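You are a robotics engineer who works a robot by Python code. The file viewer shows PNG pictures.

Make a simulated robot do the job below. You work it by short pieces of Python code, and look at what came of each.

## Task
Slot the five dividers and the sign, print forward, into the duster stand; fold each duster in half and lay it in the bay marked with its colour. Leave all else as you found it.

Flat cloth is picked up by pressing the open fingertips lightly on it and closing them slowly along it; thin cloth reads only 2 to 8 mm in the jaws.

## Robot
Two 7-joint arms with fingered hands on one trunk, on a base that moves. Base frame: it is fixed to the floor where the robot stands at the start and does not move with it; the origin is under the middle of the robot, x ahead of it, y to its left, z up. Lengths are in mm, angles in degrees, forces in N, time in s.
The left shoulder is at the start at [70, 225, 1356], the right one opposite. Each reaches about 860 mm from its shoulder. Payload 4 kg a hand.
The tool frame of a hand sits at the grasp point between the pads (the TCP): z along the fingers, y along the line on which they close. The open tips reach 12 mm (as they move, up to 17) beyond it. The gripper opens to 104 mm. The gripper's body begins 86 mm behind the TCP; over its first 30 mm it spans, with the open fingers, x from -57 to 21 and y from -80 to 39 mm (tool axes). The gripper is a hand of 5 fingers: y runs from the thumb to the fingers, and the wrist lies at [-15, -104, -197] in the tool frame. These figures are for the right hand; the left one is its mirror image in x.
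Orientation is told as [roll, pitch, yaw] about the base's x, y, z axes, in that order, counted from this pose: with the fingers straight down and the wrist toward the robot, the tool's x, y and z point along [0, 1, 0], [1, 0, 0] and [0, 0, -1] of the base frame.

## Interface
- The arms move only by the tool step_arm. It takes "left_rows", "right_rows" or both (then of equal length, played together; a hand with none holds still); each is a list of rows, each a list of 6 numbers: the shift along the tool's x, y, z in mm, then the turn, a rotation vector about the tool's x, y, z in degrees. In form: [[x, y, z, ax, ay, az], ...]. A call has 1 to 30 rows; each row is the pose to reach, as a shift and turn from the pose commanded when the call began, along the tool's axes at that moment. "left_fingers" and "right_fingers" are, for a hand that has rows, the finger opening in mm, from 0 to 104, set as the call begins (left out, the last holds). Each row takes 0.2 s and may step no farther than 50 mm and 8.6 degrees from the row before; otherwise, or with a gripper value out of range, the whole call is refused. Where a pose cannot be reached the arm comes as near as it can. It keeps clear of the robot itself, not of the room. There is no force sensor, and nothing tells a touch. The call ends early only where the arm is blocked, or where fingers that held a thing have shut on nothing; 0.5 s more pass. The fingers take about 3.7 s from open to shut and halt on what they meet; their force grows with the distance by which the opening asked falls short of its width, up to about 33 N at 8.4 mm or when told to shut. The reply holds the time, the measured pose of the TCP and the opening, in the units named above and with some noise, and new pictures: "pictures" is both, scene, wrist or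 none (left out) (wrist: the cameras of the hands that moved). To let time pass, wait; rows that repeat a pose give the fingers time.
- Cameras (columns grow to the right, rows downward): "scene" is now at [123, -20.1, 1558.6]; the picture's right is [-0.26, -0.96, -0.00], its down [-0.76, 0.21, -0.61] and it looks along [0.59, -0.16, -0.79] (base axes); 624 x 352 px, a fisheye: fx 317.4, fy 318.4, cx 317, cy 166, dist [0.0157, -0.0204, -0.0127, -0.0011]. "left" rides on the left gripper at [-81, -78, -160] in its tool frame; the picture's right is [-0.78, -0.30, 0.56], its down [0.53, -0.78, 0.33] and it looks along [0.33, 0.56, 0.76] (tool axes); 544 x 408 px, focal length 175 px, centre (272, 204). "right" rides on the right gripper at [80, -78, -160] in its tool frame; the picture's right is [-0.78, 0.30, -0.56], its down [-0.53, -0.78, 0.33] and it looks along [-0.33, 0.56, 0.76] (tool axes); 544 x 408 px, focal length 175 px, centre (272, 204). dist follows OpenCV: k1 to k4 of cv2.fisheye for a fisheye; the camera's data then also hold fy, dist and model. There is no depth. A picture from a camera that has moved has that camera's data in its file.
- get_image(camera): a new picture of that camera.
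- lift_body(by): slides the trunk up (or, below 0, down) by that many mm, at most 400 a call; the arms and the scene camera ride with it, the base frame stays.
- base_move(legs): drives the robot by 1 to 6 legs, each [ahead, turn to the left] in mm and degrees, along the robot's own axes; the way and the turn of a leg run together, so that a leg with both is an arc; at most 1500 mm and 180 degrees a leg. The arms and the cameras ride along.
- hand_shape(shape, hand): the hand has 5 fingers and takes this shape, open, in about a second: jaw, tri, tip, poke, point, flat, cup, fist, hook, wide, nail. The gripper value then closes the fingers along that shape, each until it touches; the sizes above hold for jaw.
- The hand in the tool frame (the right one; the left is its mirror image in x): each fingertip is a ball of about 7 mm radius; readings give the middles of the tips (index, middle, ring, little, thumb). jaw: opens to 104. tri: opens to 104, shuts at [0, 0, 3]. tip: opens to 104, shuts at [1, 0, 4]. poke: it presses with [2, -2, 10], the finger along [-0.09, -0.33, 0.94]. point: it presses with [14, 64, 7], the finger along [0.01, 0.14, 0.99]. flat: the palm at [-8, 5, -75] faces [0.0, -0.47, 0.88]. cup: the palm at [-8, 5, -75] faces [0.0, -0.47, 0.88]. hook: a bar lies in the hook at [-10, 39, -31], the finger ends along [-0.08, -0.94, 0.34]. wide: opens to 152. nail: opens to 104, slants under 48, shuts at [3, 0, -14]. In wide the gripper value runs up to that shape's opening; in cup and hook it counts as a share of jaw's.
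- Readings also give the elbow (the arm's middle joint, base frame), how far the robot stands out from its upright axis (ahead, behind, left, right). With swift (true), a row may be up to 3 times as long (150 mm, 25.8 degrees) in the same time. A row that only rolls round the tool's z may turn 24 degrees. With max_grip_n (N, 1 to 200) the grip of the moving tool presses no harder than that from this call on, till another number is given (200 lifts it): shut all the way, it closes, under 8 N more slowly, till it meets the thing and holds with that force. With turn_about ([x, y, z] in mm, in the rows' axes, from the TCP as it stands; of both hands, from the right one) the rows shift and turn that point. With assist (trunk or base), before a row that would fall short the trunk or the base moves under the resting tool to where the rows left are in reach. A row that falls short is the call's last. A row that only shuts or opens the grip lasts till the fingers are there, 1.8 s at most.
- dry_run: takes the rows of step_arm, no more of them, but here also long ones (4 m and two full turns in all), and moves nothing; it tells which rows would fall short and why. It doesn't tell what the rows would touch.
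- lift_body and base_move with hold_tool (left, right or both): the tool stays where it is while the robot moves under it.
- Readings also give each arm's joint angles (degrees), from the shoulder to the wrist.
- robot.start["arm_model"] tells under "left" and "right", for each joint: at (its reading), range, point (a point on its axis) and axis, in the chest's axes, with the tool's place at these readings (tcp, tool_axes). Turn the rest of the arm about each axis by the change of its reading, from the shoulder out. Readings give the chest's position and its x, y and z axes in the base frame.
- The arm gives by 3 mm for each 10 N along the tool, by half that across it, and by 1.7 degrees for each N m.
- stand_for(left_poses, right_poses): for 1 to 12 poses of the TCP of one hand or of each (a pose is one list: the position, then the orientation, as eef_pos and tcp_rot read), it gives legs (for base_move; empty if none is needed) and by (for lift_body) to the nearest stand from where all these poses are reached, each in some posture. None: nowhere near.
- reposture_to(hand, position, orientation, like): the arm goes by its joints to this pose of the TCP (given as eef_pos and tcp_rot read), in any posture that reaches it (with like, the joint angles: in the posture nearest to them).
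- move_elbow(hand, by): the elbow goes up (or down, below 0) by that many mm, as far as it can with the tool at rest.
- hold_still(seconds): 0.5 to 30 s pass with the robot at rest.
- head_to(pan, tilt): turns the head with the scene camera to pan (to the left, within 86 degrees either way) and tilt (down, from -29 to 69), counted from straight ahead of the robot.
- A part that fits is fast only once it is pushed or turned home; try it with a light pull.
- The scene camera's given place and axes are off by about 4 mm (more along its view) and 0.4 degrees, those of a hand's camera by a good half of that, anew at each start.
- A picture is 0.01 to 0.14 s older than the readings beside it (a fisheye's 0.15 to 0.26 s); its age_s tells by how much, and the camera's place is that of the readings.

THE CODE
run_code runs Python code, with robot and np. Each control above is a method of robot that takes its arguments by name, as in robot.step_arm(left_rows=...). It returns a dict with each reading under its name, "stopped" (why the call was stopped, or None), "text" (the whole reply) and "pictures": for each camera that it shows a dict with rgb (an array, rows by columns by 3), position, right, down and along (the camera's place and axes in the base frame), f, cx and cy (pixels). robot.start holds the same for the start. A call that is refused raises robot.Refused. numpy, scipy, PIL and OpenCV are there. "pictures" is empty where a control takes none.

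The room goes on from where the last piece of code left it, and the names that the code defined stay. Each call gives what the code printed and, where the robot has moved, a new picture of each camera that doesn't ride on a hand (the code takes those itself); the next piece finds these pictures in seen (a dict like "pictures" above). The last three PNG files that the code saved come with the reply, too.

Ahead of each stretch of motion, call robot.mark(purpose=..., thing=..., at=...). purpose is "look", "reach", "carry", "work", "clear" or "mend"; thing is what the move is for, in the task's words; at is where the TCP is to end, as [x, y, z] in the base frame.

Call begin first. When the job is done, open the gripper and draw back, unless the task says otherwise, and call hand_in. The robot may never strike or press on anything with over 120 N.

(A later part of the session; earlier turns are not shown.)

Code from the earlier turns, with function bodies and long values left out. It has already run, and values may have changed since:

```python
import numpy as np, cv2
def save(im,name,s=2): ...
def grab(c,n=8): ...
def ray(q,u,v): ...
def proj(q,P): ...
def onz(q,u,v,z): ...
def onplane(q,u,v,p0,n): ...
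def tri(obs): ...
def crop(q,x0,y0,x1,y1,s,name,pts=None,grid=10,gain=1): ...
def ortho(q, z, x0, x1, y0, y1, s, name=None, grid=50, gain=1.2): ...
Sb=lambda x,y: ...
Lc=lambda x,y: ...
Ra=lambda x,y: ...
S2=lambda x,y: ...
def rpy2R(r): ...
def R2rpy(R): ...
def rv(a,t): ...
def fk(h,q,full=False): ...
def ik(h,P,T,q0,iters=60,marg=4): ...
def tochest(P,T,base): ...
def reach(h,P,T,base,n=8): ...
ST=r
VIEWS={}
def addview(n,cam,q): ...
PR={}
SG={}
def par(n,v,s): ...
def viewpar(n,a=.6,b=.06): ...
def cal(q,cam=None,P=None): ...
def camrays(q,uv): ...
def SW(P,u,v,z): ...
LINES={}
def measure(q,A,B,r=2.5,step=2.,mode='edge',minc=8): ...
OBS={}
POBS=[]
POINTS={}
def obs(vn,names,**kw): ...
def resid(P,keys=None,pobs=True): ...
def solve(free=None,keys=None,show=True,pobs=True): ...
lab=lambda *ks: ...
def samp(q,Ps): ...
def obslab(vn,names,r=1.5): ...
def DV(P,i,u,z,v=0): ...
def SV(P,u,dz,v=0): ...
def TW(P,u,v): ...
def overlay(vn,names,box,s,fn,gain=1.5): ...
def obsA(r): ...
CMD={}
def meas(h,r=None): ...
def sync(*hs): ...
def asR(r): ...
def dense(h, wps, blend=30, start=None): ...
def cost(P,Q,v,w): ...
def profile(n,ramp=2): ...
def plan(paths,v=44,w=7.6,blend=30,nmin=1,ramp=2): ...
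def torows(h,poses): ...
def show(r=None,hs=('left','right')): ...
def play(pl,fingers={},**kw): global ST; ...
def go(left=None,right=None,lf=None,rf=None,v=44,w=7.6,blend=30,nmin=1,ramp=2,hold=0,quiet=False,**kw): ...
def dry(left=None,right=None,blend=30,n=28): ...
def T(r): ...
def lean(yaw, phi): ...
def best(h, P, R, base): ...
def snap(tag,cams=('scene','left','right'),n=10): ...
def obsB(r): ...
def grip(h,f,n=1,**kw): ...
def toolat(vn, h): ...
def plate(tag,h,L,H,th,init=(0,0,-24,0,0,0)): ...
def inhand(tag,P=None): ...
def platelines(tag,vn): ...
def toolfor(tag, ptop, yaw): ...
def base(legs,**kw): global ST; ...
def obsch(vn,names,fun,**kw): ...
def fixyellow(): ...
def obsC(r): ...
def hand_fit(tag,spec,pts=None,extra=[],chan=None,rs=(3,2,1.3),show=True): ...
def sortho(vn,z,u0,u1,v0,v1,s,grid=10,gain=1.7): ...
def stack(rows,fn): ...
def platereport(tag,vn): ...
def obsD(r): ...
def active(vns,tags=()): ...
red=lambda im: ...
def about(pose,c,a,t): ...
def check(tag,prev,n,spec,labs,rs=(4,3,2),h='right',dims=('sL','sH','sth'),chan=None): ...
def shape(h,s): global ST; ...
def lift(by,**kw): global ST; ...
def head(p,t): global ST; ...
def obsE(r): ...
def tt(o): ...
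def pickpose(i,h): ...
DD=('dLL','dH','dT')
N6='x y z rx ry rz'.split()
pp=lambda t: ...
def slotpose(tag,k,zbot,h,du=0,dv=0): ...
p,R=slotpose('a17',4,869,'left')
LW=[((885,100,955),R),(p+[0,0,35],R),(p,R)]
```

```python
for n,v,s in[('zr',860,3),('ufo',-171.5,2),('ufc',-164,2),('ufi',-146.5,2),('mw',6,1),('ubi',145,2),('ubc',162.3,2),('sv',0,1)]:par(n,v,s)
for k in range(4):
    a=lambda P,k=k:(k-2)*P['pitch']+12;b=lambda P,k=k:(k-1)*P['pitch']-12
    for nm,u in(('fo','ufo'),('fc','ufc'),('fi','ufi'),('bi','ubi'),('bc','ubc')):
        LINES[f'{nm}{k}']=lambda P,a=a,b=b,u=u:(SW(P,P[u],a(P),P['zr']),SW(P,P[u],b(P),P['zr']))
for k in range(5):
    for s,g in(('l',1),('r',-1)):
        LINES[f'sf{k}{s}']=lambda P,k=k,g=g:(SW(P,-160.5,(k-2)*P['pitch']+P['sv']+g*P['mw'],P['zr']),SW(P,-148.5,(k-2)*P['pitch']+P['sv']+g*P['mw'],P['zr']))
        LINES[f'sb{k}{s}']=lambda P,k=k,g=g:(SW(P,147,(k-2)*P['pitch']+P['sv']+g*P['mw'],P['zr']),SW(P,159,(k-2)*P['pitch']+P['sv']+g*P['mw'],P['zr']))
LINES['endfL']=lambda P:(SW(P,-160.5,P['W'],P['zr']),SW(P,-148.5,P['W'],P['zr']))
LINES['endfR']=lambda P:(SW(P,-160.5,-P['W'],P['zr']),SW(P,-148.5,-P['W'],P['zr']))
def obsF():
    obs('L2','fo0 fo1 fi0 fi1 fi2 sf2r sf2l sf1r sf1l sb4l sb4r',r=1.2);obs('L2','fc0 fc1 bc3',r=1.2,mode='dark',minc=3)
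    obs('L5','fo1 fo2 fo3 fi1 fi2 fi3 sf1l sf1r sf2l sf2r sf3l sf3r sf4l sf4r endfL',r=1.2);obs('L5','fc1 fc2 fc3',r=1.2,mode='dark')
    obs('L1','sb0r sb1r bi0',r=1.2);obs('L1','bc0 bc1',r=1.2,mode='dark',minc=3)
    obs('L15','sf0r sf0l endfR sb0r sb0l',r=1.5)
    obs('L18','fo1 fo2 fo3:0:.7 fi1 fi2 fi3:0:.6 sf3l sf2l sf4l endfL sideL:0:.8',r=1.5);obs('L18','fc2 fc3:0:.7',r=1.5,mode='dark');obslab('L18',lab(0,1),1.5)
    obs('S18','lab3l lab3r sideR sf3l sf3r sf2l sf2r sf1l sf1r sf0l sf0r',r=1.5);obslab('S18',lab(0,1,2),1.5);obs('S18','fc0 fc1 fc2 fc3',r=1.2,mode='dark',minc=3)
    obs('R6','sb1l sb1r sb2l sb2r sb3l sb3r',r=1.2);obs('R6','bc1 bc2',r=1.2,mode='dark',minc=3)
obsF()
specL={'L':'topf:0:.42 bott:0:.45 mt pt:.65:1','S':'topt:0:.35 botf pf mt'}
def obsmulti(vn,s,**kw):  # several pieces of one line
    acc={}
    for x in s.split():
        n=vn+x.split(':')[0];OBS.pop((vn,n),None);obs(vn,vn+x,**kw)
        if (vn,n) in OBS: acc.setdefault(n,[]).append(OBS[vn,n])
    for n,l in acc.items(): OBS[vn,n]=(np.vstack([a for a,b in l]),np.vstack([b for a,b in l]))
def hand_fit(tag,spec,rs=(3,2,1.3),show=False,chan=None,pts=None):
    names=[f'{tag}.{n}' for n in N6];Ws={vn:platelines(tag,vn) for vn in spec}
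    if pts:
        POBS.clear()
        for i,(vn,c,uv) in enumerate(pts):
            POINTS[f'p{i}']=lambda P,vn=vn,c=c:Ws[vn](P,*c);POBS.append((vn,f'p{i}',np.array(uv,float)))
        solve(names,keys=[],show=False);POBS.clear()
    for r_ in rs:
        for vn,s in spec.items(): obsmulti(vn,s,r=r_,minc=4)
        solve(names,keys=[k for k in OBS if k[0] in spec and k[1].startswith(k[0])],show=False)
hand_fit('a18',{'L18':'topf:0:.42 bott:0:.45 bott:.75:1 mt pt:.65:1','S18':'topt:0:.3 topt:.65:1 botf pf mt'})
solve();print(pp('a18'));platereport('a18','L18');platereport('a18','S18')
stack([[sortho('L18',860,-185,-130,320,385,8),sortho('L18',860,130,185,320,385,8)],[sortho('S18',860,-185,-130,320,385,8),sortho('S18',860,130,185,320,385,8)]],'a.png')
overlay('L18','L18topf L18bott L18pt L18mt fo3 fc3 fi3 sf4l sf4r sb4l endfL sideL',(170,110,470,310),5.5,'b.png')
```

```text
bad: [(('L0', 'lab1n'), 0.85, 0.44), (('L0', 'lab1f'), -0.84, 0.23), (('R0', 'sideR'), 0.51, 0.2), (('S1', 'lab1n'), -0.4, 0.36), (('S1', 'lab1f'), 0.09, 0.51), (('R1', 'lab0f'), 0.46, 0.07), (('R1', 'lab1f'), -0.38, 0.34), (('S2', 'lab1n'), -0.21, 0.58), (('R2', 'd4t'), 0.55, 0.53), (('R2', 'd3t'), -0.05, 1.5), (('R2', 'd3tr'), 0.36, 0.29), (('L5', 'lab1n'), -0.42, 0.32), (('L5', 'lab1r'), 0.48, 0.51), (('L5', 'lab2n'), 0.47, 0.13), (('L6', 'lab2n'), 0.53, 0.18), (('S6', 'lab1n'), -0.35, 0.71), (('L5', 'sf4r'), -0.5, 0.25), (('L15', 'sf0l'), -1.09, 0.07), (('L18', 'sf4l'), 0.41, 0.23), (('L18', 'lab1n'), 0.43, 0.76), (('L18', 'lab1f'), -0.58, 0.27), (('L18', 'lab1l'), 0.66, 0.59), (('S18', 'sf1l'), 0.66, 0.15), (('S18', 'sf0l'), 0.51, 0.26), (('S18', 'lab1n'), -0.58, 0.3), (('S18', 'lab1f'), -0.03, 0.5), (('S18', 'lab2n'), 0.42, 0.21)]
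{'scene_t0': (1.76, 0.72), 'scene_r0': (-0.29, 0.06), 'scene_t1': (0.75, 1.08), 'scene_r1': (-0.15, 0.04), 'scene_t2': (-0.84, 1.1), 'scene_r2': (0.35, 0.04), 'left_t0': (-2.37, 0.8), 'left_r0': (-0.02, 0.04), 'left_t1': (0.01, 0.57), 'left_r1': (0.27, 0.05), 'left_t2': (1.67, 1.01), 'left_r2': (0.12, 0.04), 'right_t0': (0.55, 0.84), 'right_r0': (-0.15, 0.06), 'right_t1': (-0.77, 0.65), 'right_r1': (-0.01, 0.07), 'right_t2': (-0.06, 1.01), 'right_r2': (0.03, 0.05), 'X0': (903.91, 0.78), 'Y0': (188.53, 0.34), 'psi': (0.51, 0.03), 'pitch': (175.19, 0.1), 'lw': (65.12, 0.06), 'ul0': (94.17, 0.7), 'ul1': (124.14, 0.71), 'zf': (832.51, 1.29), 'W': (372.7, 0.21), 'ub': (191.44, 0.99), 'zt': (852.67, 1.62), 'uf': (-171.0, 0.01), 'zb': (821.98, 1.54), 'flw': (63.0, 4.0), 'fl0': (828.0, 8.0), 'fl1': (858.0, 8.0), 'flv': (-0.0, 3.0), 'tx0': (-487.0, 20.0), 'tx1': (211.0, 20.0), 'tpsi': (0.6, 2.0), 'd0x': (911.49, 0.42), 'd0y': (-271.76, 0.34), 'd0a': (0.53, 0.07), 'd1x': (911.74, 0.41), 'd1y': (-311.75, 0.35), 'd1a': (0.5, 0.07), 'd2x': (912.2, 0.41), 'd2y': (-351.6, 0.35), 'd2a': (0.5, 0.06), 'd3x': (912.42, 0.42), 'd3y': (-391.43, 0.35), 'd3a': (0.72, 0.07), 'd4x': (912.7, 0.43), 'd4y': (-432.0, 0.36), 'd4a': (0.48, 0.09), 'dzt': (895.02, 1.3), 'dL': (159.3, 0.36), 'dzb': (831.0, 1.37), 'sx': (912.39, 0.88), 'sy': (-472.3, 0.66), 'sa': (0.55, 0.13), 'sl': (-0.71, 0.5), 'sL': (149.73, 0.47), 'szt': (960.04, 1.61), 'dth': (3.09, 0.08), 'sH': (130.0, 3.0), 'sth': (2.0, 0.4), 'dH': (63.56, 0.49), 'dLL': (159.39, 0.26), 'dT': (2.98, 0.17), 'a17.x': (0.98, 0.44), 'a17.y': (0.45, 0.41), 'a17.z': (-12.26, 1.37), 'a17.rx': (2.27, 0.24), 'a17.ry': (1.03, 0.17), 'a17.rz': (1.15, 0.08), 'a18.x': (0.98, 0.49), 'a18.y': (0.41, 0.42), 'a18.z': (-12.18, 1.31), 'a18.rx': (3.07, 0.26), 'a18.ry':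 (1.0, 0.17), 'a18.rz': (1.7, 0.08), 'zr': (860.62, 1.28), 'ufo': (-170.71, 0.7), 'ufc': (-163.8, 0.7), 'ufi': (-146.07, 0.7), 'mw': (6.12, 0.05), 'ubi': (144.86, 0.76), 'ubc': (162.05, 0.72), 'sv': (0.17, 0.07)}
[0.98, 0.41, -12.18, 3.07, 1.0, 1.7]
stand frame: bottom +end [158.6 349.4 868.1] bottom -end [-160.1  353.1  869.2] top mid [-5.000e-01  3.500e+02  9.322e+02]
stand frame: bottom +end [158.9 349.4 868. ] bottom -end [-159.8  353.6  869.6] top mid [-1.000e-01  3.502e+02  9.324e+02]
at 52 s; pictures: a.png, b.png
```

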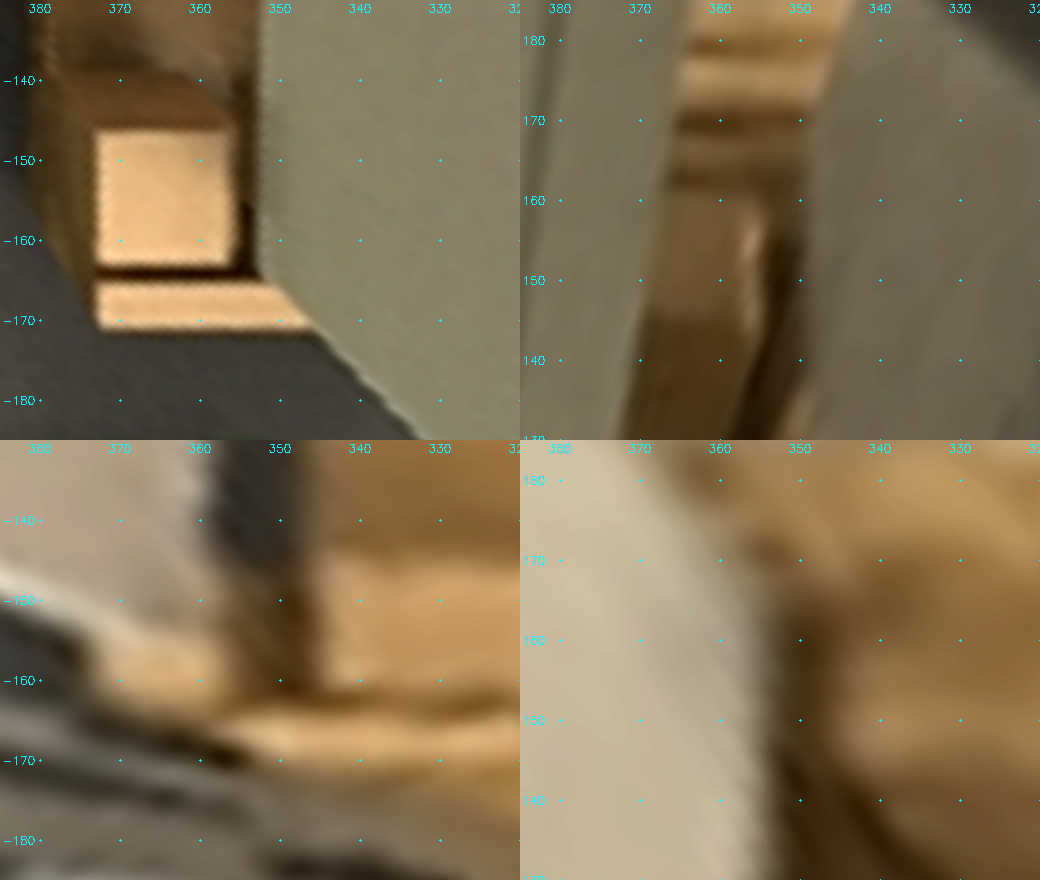

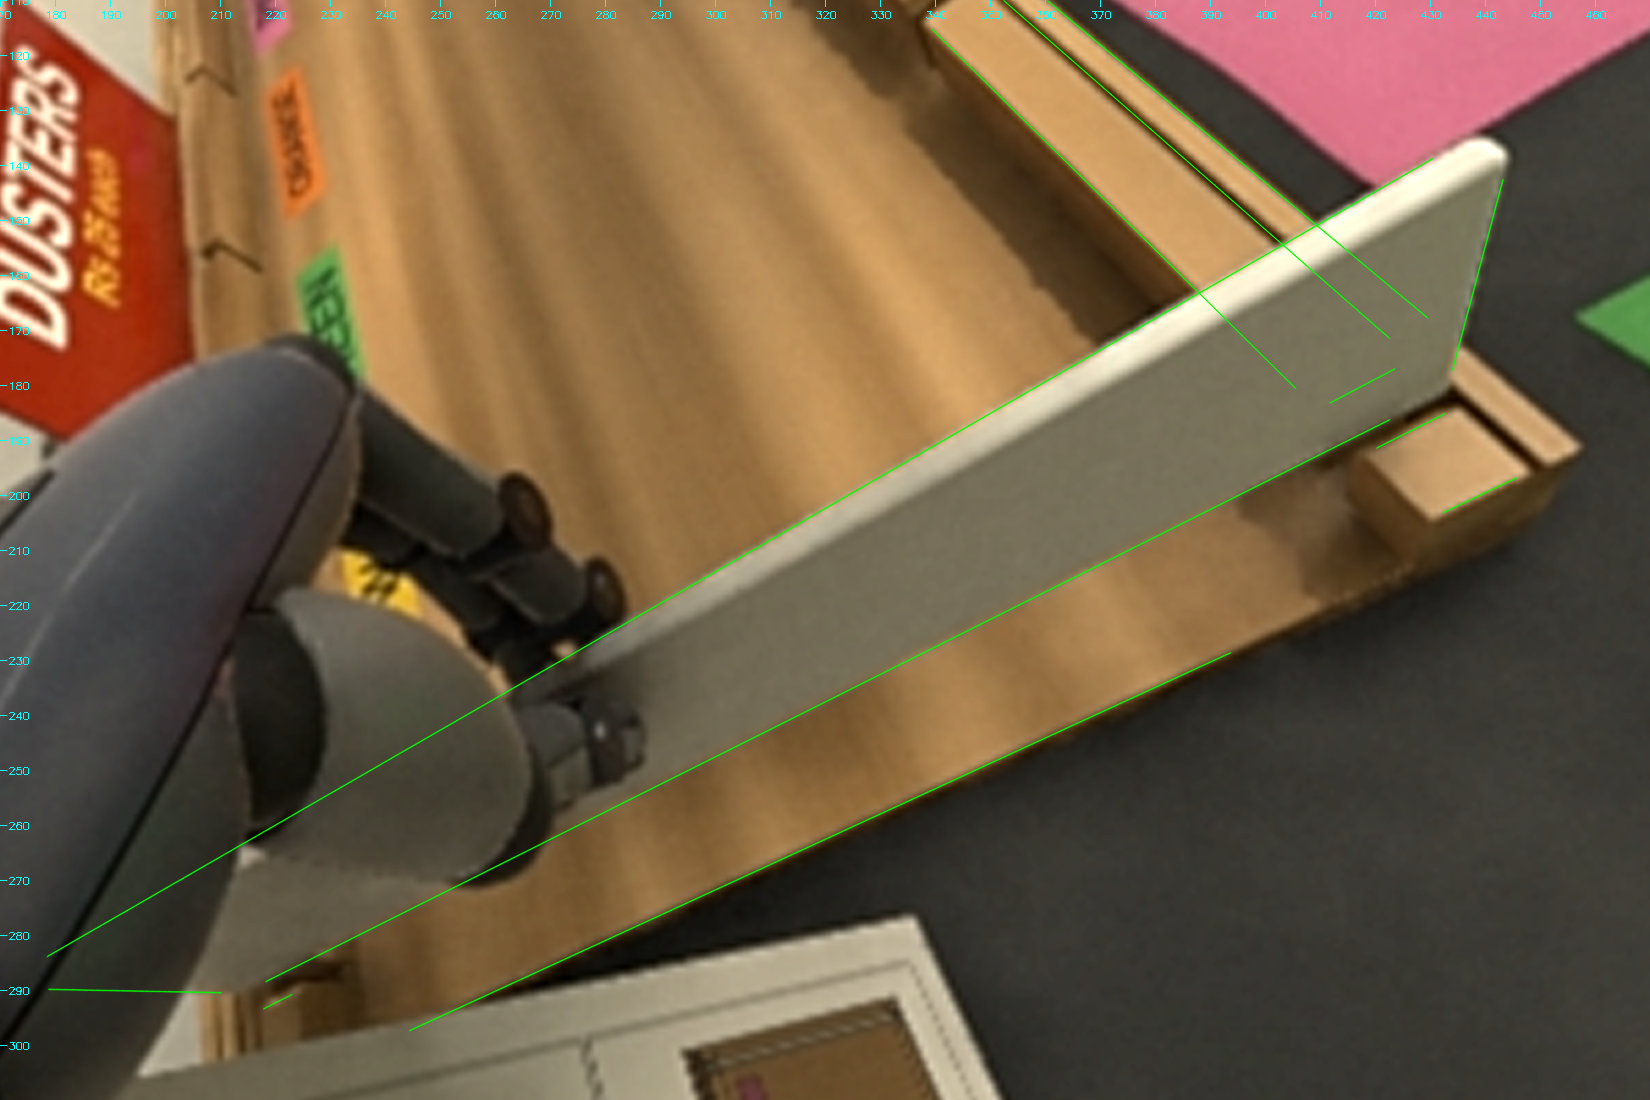

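```python
UC=(PR['ufc']+PR['ubc'])/2
def platepose(tag,vns):
    A=np.mean([[platelines(tag,v)(PR,*c) for c in((1,0,1),(-1,0,1),(0,0,0))] for v in vns],0)
    o=(A[0]+A[1])/2;x=A[0]-A[1];x/=np.linalg.norm(x);z=o-A[2];z-=x*(x@z);z/=np.linalg.norm(z)
    return o,np.array([x,np.cross(z,x),z]).T
def corrected(tag,vns,k,zbot,h,du=0,dv=0):
    o,Q=platepose(tag,vns);Qt=rpy2R((0,0,PR['psi']+(-90 if h=='left' else 90)));D=Qt@Q.T
    ot=SW(PR,UC+du,(k-2)*PR['pitch']+PR['sv']+dv,zbot);p,R=CMD[h]
    return ot+D@(p-o),D@R
def dcheck(tag,prev,n,h,spec,stand,k,rs=(3,2,1.3),nimg=6):
    cams=[{'R':'right','L':'left','S':'scene'}[c] for c in spec];snap(n,cams,nimg)
    plate(tag,h,*DD,pp(prev));sp={c+str(n):s for c,s in spec.items()}
    for c,(e,d,l) in stand.items():
        v=c+str(n)
        if e:obs(v,e,r=1.5)
        if d:obs(v,d,r=1.5,mode='dark',minc=3)
        if l:obslab(v,l,1.5)
    active(list(sp));hand_fit(tag,sp,rs=rs);active(list(sp),[tag]);print('in hand',pp(tag))
    r=resid(PR,[k_ for k_ in OBS if k_[0] in sp]);print('bad',[(k_[1],round(float(np.mean(v)),2),round(float(np.std(v)),2)) for k_,v in r.items() if np.sqrt(np.mean(v**2))>.55])
    Rz=rv([0,0,1],-PR['psi']);g=1 if h=='left' else -1
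    for v in sp:
        W=platelines(tag,v);f=lambda X:(Rz@(X-[PR['X0'],PR['Y0'],0])-[UC,(k-2)*PR['pitch']+PR['sv'],0]).round(1).tolist()
        print(v,'far',f(W(PR,g,0,1)),'near',f(W(PR,-g,0,1)),'top',f(W(PR,0,0,0)))
    return list(sp)
A=corrected('a18',['L18','S18'],4,865,'left');B=(A[0]-[0,0,14],A[1])
go(left=[A,B],v=5,w=.8,blend=1)
stand4={'L':('fo1 fo2 fo3:0:.6 fi1 fi2 fi3:0:.5 sf3l sf2l sf4l endfL sideL:0:.8','fc2 fc3:0:.6',lab(0)),'S':('lab3l lab3r sideR sf3l sf3r sf2l sf2r sf1r sf0r','fc0 fc1 fc2 fc3',lab(0,1,2))}
specIn={'L':'topf:0:.42 bott:.12:.45 bott:.75:.9 mt:0:.7 pt:.6:.8','S':'topt:0:.3 topt:.65:1 botf:.1:.9 pf:0:.7 mt:0:.7'}
dcheck('a19','a18',19,'left',specIn,stand4,4)
overlay('L19','L19topf L19bott L19pt L19mt',(170,110,470,310),5,'b.png')
```

```text
left [898.7, 539.3, 902.9] [-1.0, -3.0, -87.8] open 0.0 q [10.5, 86.7, -39.1, 52.0, 141.7, -86.0, -122.3] elb [664.0, 514.0, 1217.0] err [-0.   0.4 -0.4]
t 53.5 chest [438.7, 0.3, 1245.1] stopped None
in hand [1.2, -0.01, -12.9, 2.57, 1.14, 1.75]
bad [('lab1n', -0.53, 0.27), ('lab1f', -0.14, 0.59)]
L19 far [159.5, 0.0, 852.7] near [-159.3, 0.0, 851.7] top [-0.1, 0.6, 915.8]
S19 far [159.8, 0.3, 852.7] near [-159.0, 0.7, 851.7] top [0.2, 1.0, 915.8]
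at 54 s; pictures: scene, b.png
```

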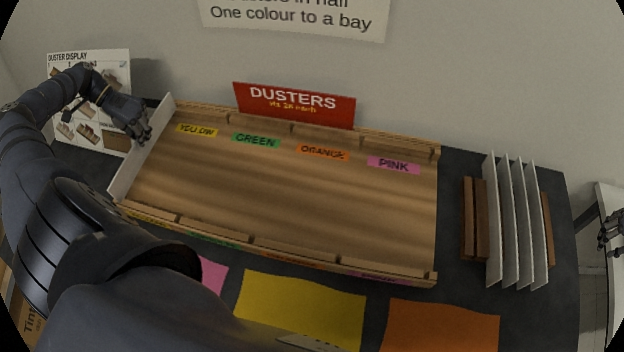

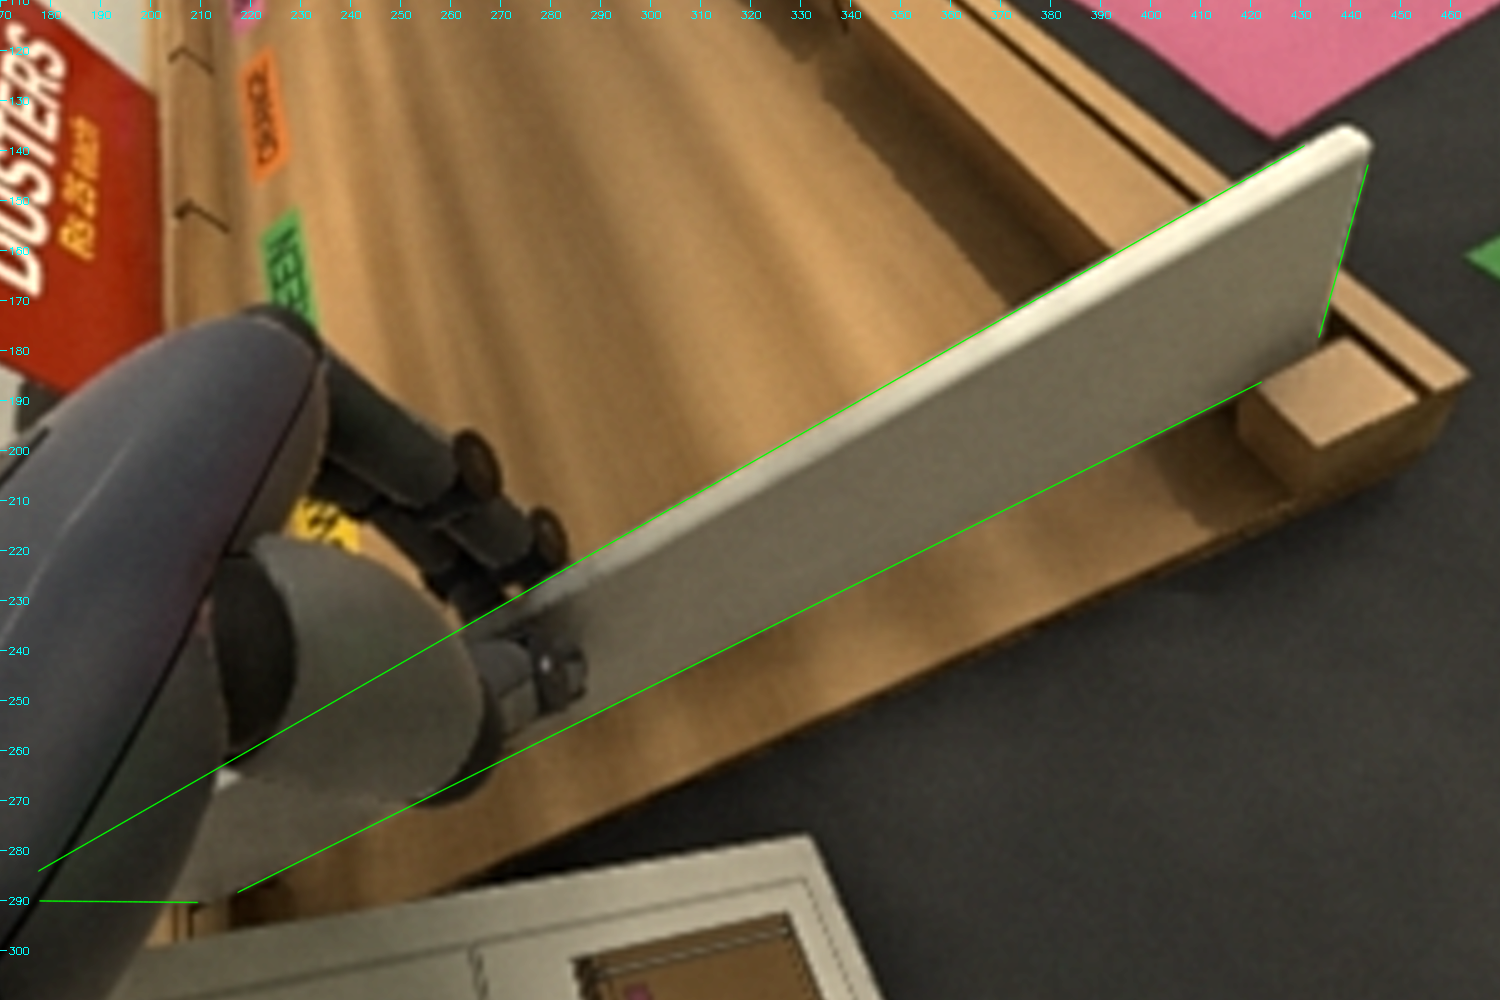

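```python
robot.mark(purpose='work',thing='divider',at=[898.7,539.3,883])
A=CMD['left'];go(left=[(A[0]-[0,0,22.5],A[1])],v=7)
specHome={'L':'topf:0:.42 bott:.12:.45 mt:0:.45 pt:.55:.7','S':'topt:0:.3 topt:.65:1 botf:.15:.85 pf:0:.5 mt:0:.5'}
dcheck('a20','a19',20,'left',specHome,stand4,4)
overlay('L20','L20topf L20bott L20pt L20mt',(170,110,470,310),4,'b.png')
```

```text
left [898.7, 538.8, 883.5] [-0.9, -3.0, -87.7] open 0.0 q [11.4, 83.5, -38.7, 49.2, 139.1, -86.0, -123.1] elb [668.0, 511.0, 1199.0] err [-0.  -0.1  2.7]
t 55.0 chest [438.0, -0.7, 1245.2] stopped None
in hand [1.4, 0.1, -13.4, 2.6, 0.96, 1.73]
bad [('lab1n', -0.54, 0.3), ('S20mt', -0.22, 0.62)]
L20 far [159.6, -0.3, 833.5] near [-159.2, -0.8, 833.0] top [0.1, -0.1, 896.8]
S20 far [159.9, 0.1, 833.6] near [-158.9, -0.2, 833.0] top [0.4, 0.4, 896.9]
at 55 s; pictures: scene, b.png
```

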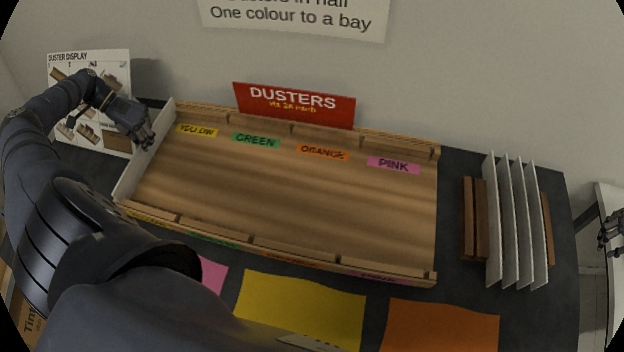

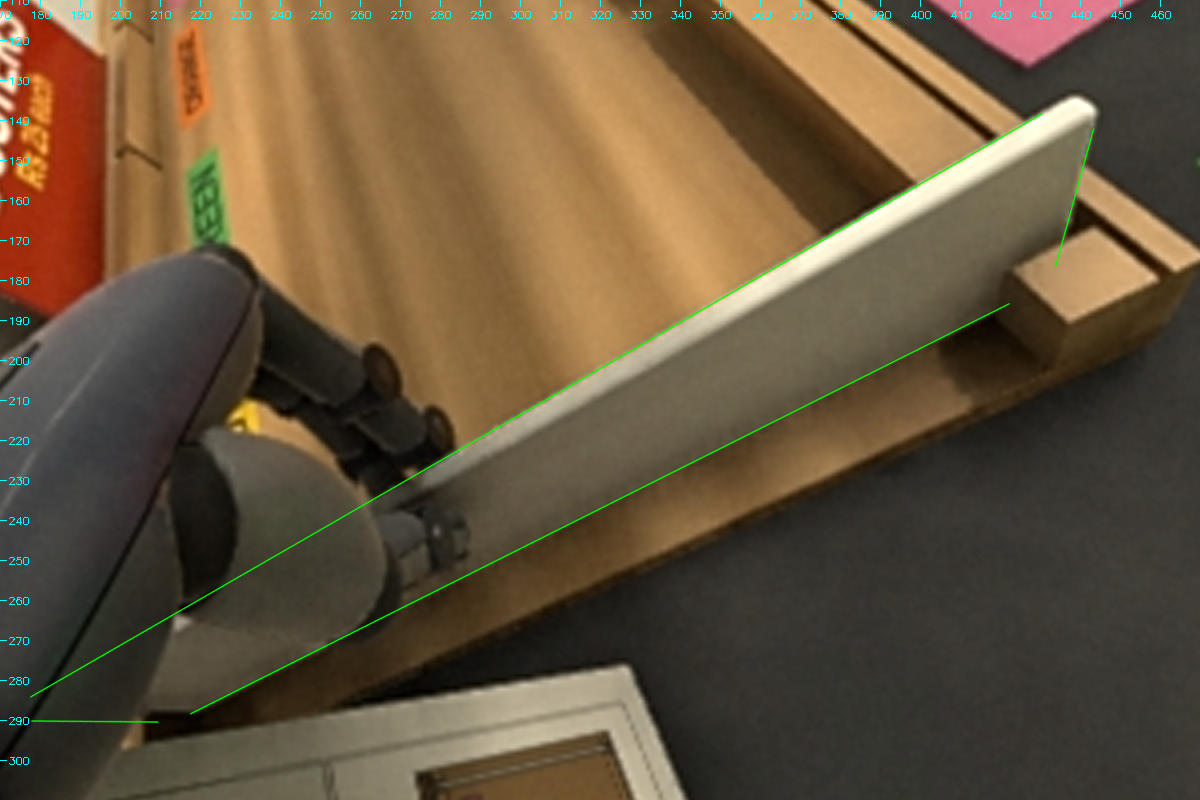

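```python
def seq(parts,fingers={},quiet=False,**kw):
    # parts: list of (paths dict, plan kwargs); one flowing call
    keep=dict(CMD);tot={}
    for paths,k in parts:
        pl=plan(paths,**k)
        for h in pl: tot.setdefault(h,[]).extend(pl[h]);CMD[h]=pl[h][-1]
    CMD.update(keep);ok=play(tot,fingers,**kw)
    if not quiet: show(hs=tuple(tot))
    return ok
def release_fetch(i,h='left'):
    robot.mark(purpose='clear',thing='divider',at=list(CMD[h][0]+[0,0,60]))
    grip(h,16)
    p0,R0_=CMD[h];p,R=pickpose(i,h)
    robot.mark(purpose='reach',thing='divider',at=list(p))
    return seq([({h:[(p0+[0,0,62],R0_),(p+[0,0,62],R),(p+[0,0,28],R)]},dict(blend=25)),({h:[(p,R)]},dict(v=12,ramp=1))])
release_fetch(1)
snap(21,('left',),3);overlay('L21','d1tl d1tr d2tl d2tr d1nl d2nl',(150,60,480,320),3.5,'a.png')
```

```text
left [911.5, -310.8, 881.9] [-0.1, -0.1, -89.8] open 16.6 q [62.3, -3.2, -77.0, 61.5, 69.3, -52.7, -17.0] elb [836.0, 91.0, 1097.0] err [-0.2 -0.3 -1.1]
t 62.5 chest [438.6, -0.2, 1245.2] stopped None
at 63 s; pictures: scene, a.png
```

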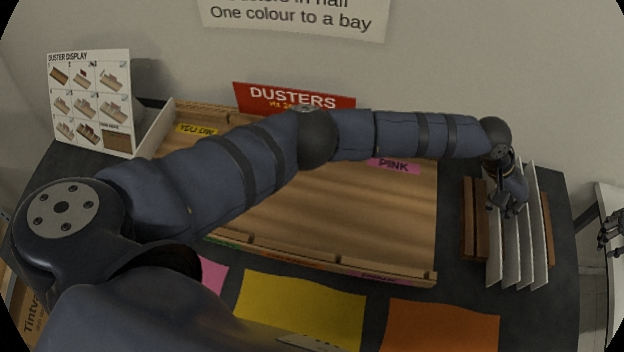

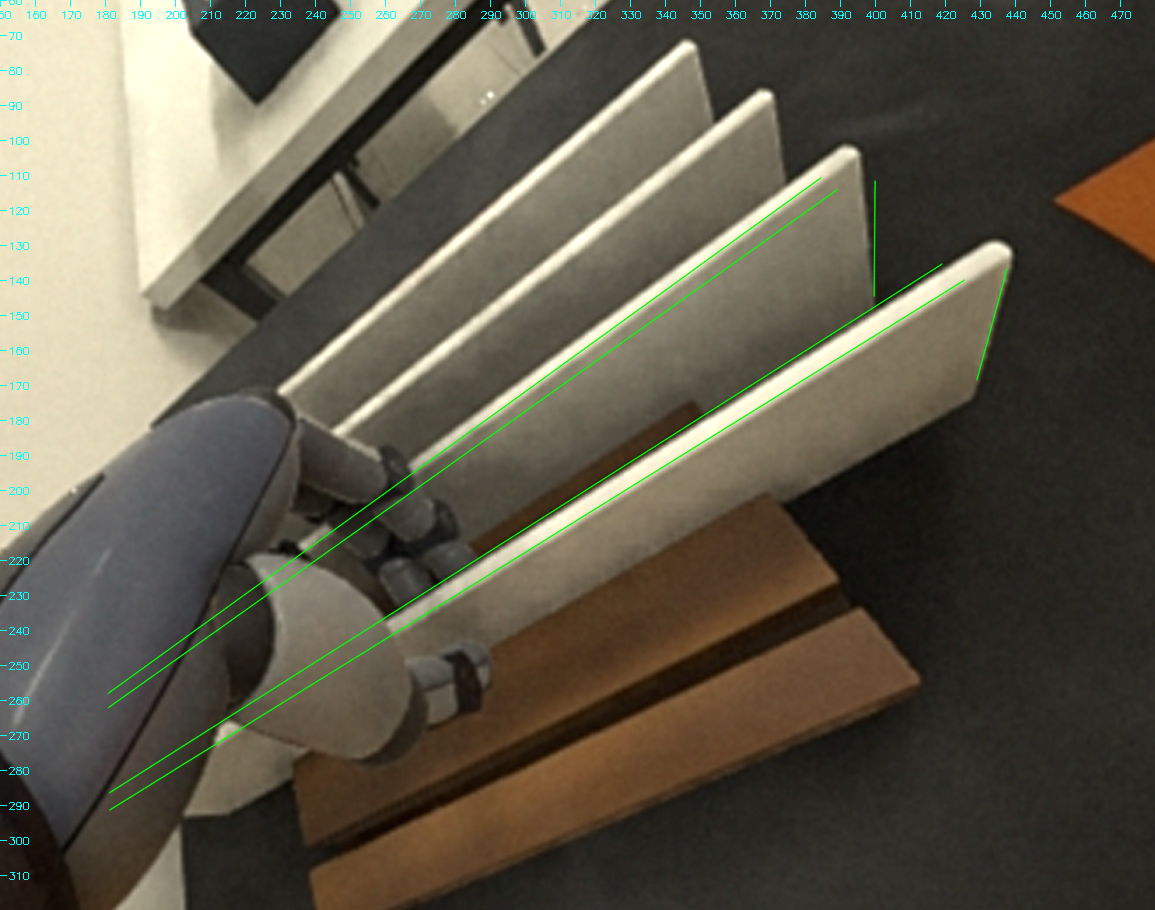

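```python
def carry(k,h,prev,zb=870):
    grip(h,0);print(ST[h+'_fingertips'])
    p0,R0_=CMD[h];p,R=slotpose(prev,k,zb,h)
    robot.mark(purpose='carry',thing='divider',at=list(p-[0,0,37]))
    return seq([({h:[(p0+[0,0,30],R0_)]},dict(v=18,ramp=1)),({h:[(p0+[-6,0,80 if h=='right' else 68],R0_),(np.array([888,(p0[1]+p[1])/2,958]),R),(p+[-3,0,35],R),(p,R)]},dict(v=42,blend=25))])
carry(3,'left','a18')
stand3={'L':('fo0 fo1 fo2:0:.6 fi0 fi1 fi2:0:.5 sf2l sf1l sf3l fo3:.1:.6 fi3:0:.5','fc1 fc2:0:.6 fc3:0:.6',lab(0)),'S':('sideR sf2l sf2r sf1r sf0r','fc0 fc1 fc2',lab(0,1))}
snap(22,('left','scene'),4);plate('a22','left',*DD,pp('a18'))
for v in('L22','S22'):platelines('a22',v)
overlay('L22','L22topf L22bott L22pt L22mt',(120,40,544,340),3.5,'a.png')
overlay('S22','S22topt S22botf S22pf S22mt d2tl d2tr d3tl',(80,60,560,300),3.5,'c.png')
```

```text
[[-9.2, 6.7, 4.2], [8.1, 6.5, 3.9], [25.2, -7.5, -60.9], [35.8, -7.8, -67.2], [-0.2, -8.2, 2.2]]
left [900.6, 363.5, 921.0] [-1.1, -3.0, -87.9] open 0.0 q [46.3, 94.7, -73.8, 93.4, 137.6, -60.7, -97.2] elb [642.0, 521.0, 1255.0] err [ 0.2  0.1 -1.3]
t 69.1 chest [438.6, 0.1, 1244.9] stopped None
at 69 s; pictures: scene, a.png, c.png
```

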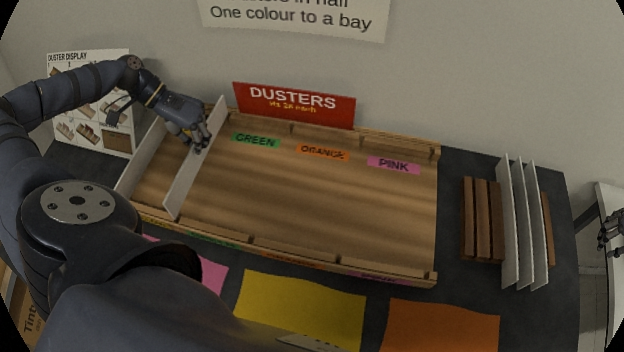

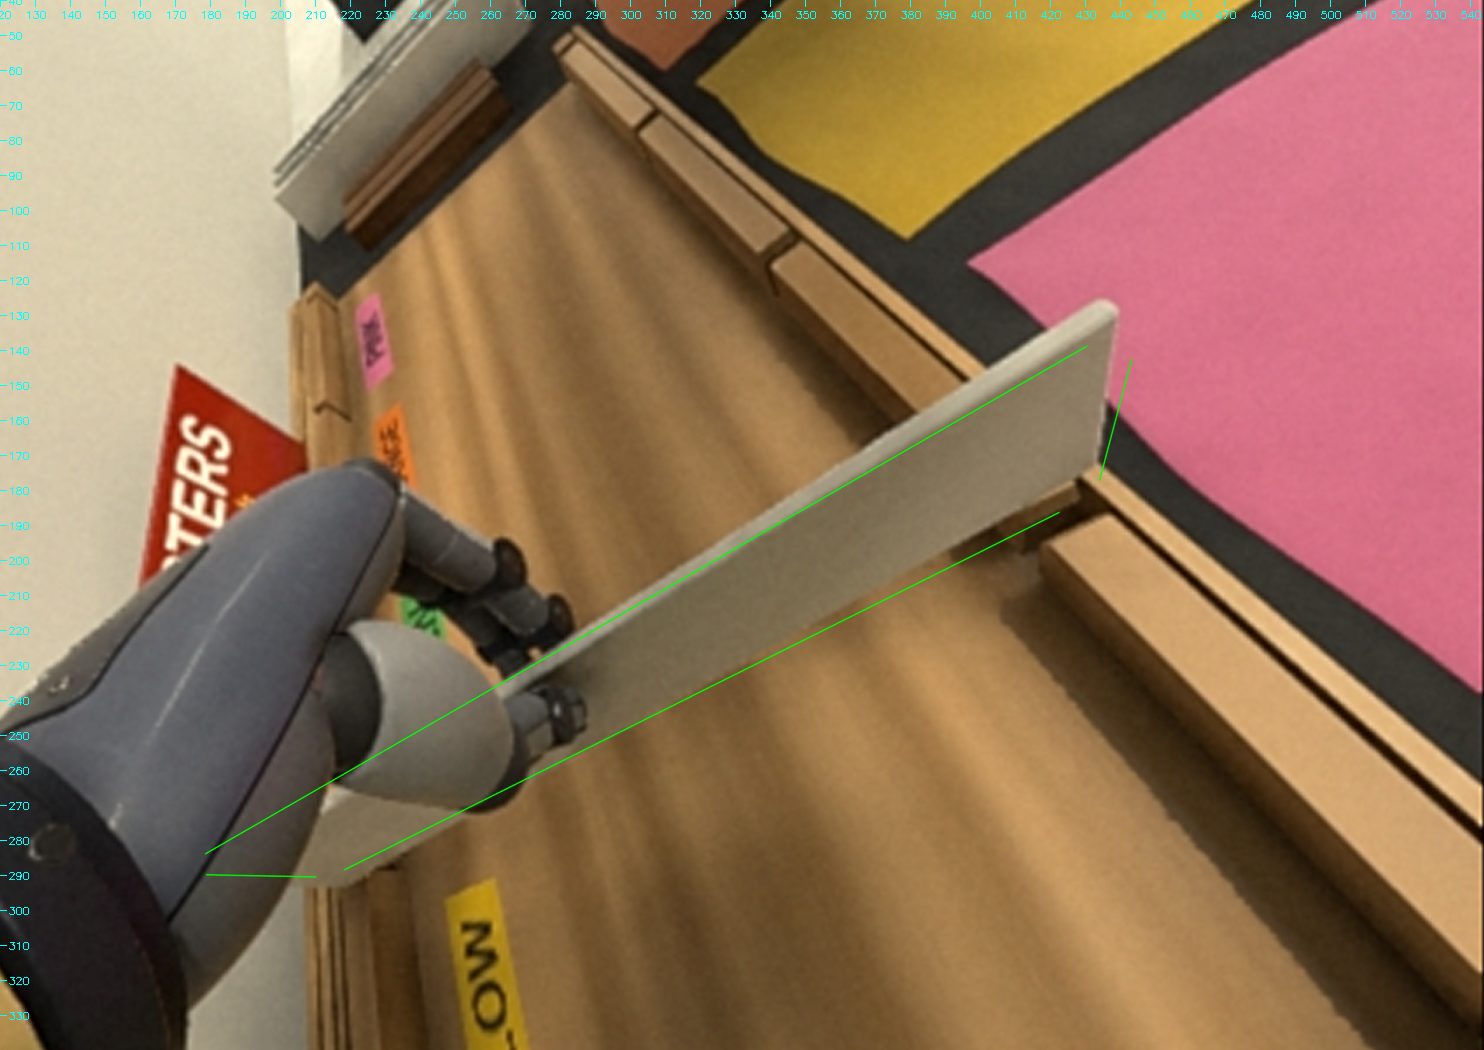

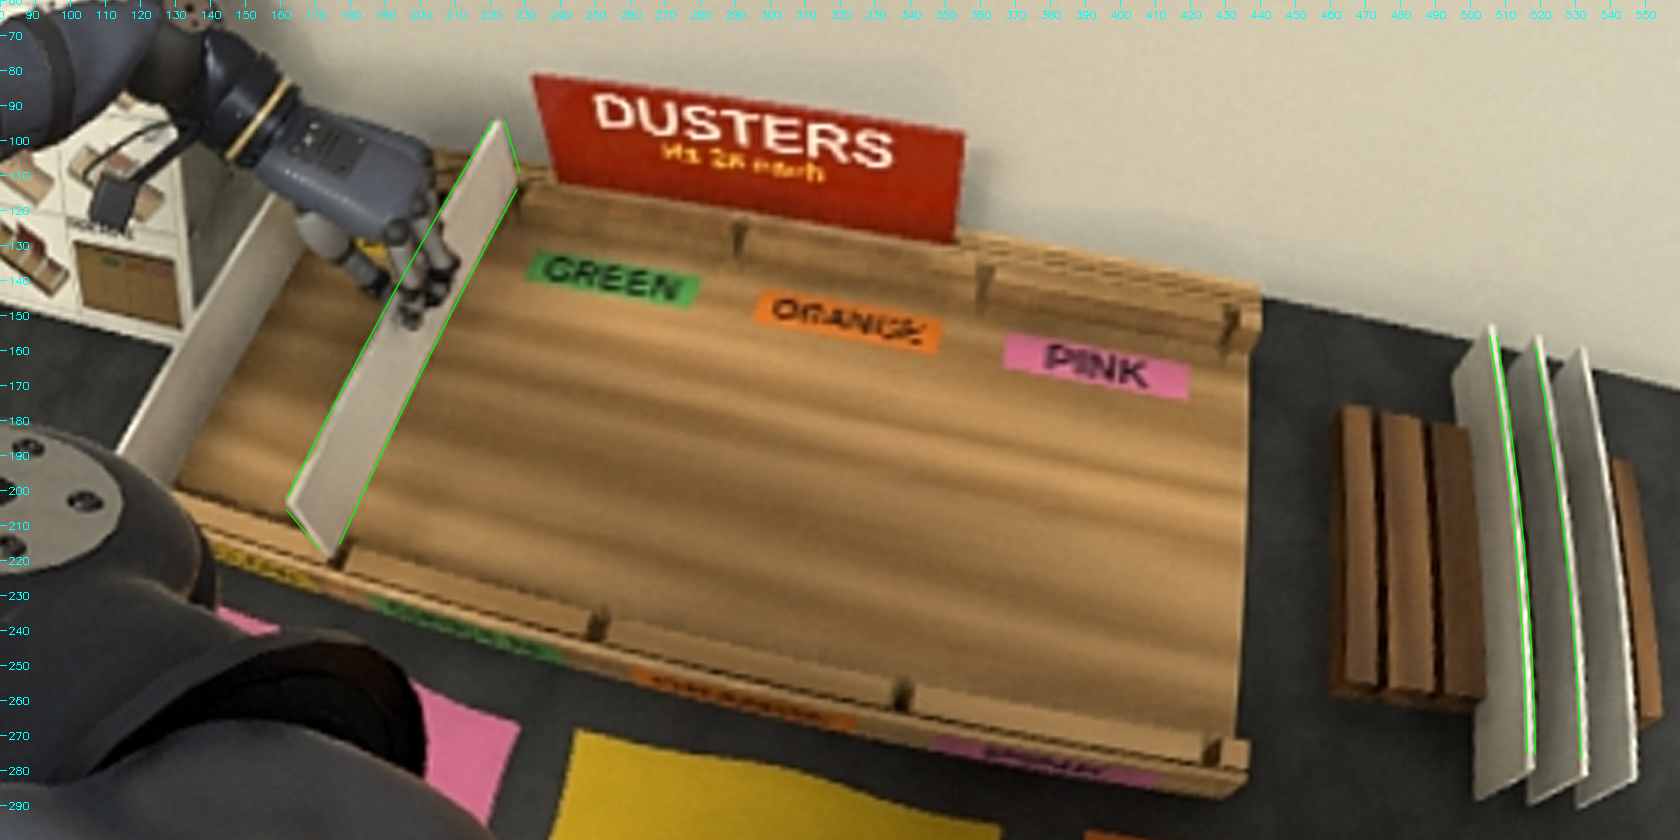

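```python
def refit(tag,n,h,spec,stand,k,pts=None,rs=(3,2,1.3)):
    sp={c+str(n):s for c,s in spec.items()}
    for c,(e,d,l) in stand.items():
        v=c+str(n)
        if e:obs(v,e,r=1.5)
        if d:obs(v,d,r=1.5,mode='dark',minc=3)
        if l:obslab(v,l,1.5)
    for k_ in[k_ for k_ in OBS if k_[0] in sp and k_[1].startswith(k_[0])]:OBS.pop(k_)
    active(list(sp));hand_fit(tag,sp,rs=rs,pts=pts);active(list(sp),[tag]);print('in hand',pp(tag))
    r=resid(PR,[k_ for k_ in OBS if k_[0] in sp]);print('bad',[(k_[1],round(float(np.mean(v)),2),round(float(np.std(v)),2)) for k_,v in r.items() if np.sqrt(np.mean(v**2))>.55],'n',[(k_[1],len(v)) for k_,v in r.items() if k_[1].startswith(k_[0])])
    Rz=rv([0,0,1],-PR['psi']);g=1 if h=='left' else -1
    for v in sp:
        W=platelines(tag,v);f=lambda X:(Rz@(X-[PR['X0'],PR['Y0'],0])-[UC,(k-2)*PR['pitch']+PR['sv'],0]).round(1).tolist()
        print(v,'far',f(W(PR,g,0,1)),'near',f(W(PR,-g,0,1)),'top',f(W(PR,0,0,0)))
specHover={'L':'topf:0:.42 bott:0:.45 bott:.75:1 mt pt:.65:1','S':'topt:0:.3 topt:.7:1 botf pf mt'}
a=lambda x,y:(120+x/3.5,40+y/3.5)
refit('a22',22,'left',specHover,stand3,3,pts=[('L22',(-1,0,0),a(1107,302)),('L22',(-1,-1,1),a(1098,465)),('L22',(1,-1,1),a(342,888)),('S22',(-1,0,0),(80+288/3.5,60+499/3.5)),('S22',(1,0,0),(80+498/3.5,60+120/3.5))])
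overlay('L22','L22topf L22bott L22pt L22mt',(170,110,470,310),5,'a.png')
overlay('S22','S22topt S22botf S22pf S22mt',(150,80,250,230),6,'c.png')
```

```text
in hand [1.56, 0.97, -12.63, 4.08, -1.25, 0.07]
bad [] n [('L22topf', 40), ('L22bott', 58), ('L22mt', 18), ('L22pt', 4), ('S22topt', 35), ('S22botf', 40), ('S22pf', 7), ('S22mt', 7)]
L22 far [157.0, 4.2, 863.7] near [-161.4, -3.8, 876.6] top [0.4, -0.9, 933.7]
S22 far [157.5, 4.5, 863.6] near [-160.9, -3.5, 876.7] top [0.9, -0.6, 933.6]
at 69 s; pictures: a.png, c.png
```

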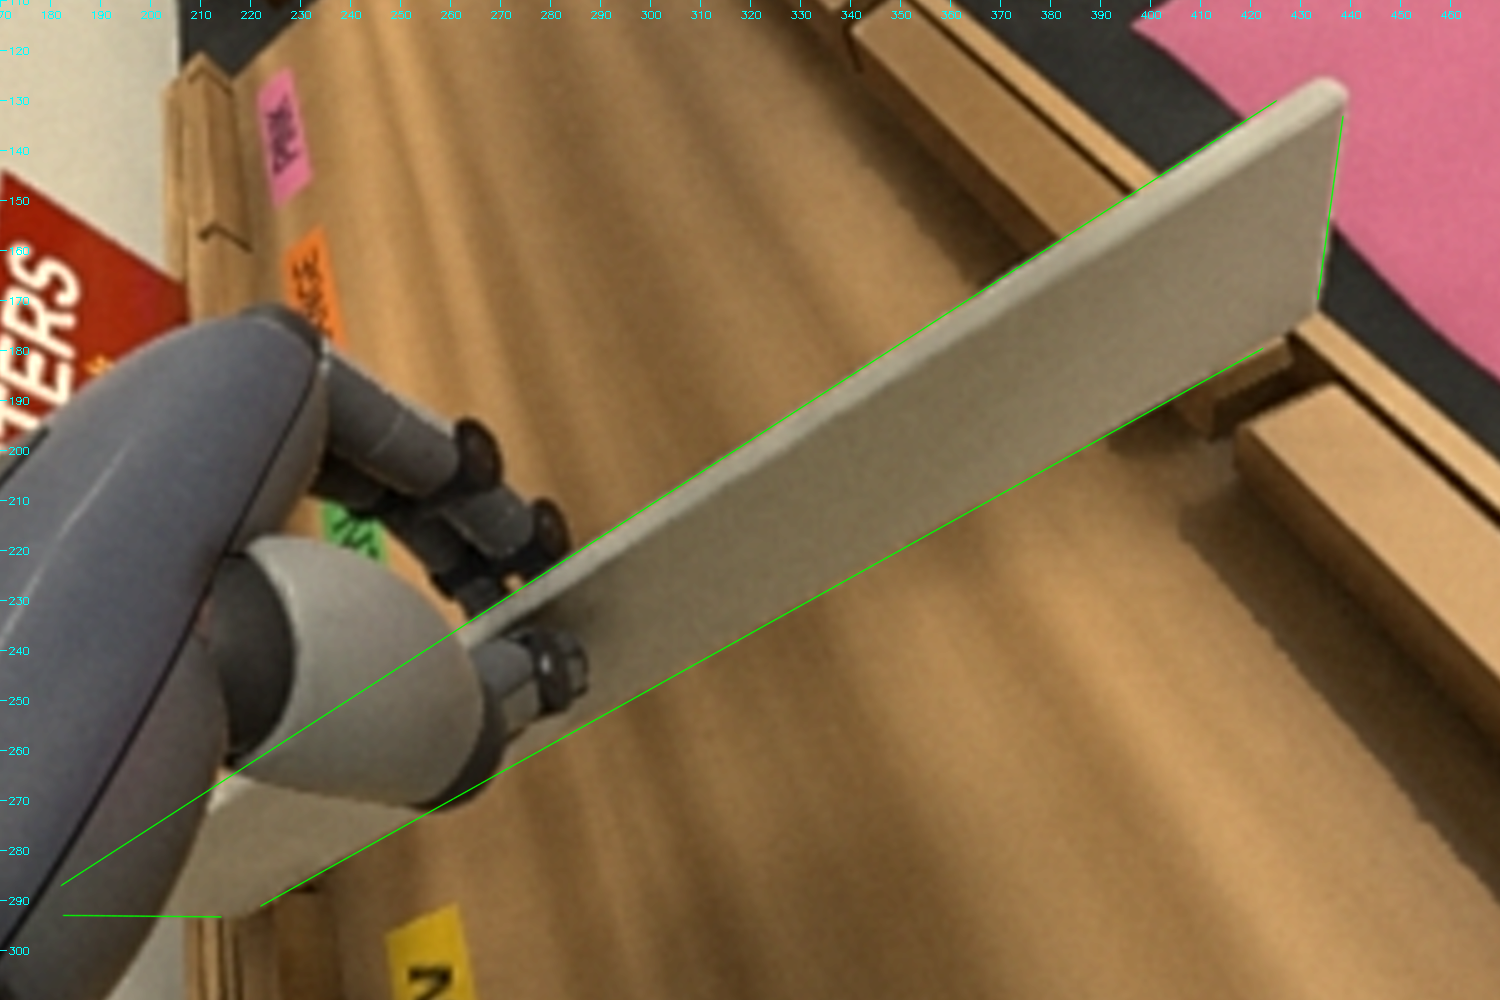

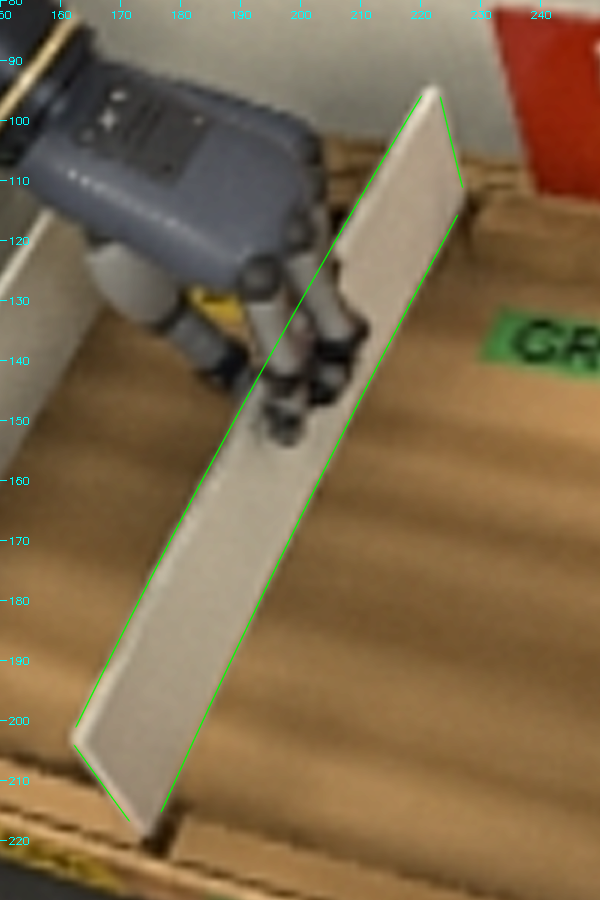

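```python
def enter(tag,n,k,h,cams):
    vs=[c+str(n) for c in cams];A=corrected(tag,vs,k,866,h);B=(A[0]-[0,0,15],A[1])
    return seq([({h:[A]},dict(v=6,w=.9,nmin=2)),({h:[B]},dict(v=5,ramp=1))])
enter('a22',22,3,'left','LS')
specIn['S']='topt:0:.3 topt:.7:1 botf:.1:.9 pf:0:.7 mt:0:.7'
dcheck('a23','a22',23,'left',specIn,stand3,3)
overlay('L23','L23topf L23bott L23pt L23mt',(170,110,470,310),4,'b.png')
```

```text
left [899.6, 364.2, 902.1] [1.2, -4.0, -89.3] open 0.0 q [45.0, 94.0, -76.0, 92.4, 140.5, -57.8, -103.7] elb [645.0, 521.0, 1251.0] err [-0.6  0.2 -1.1]
t 71.5 chest [438.7, 0.2, 1244.9] stopped None
in hand [1.52, 0.81, -13.64, 3.7, -1.06, 0.25]
bad [('lab1n', -0.5, 0.33), ('lab1f', -0.09, 0.62)]
L23 far [158.5, -0.8, 852.6] near [-160.3, -0.8, 851.6] top [-1.1, -0.4, 915.7]
S23 far [158.9, 0.1, 852.6] near [-159.9, 0.2, 851.8] top [-0.6, 0.5, 915.8]
at 72 s; pictures: scene, b.png
```

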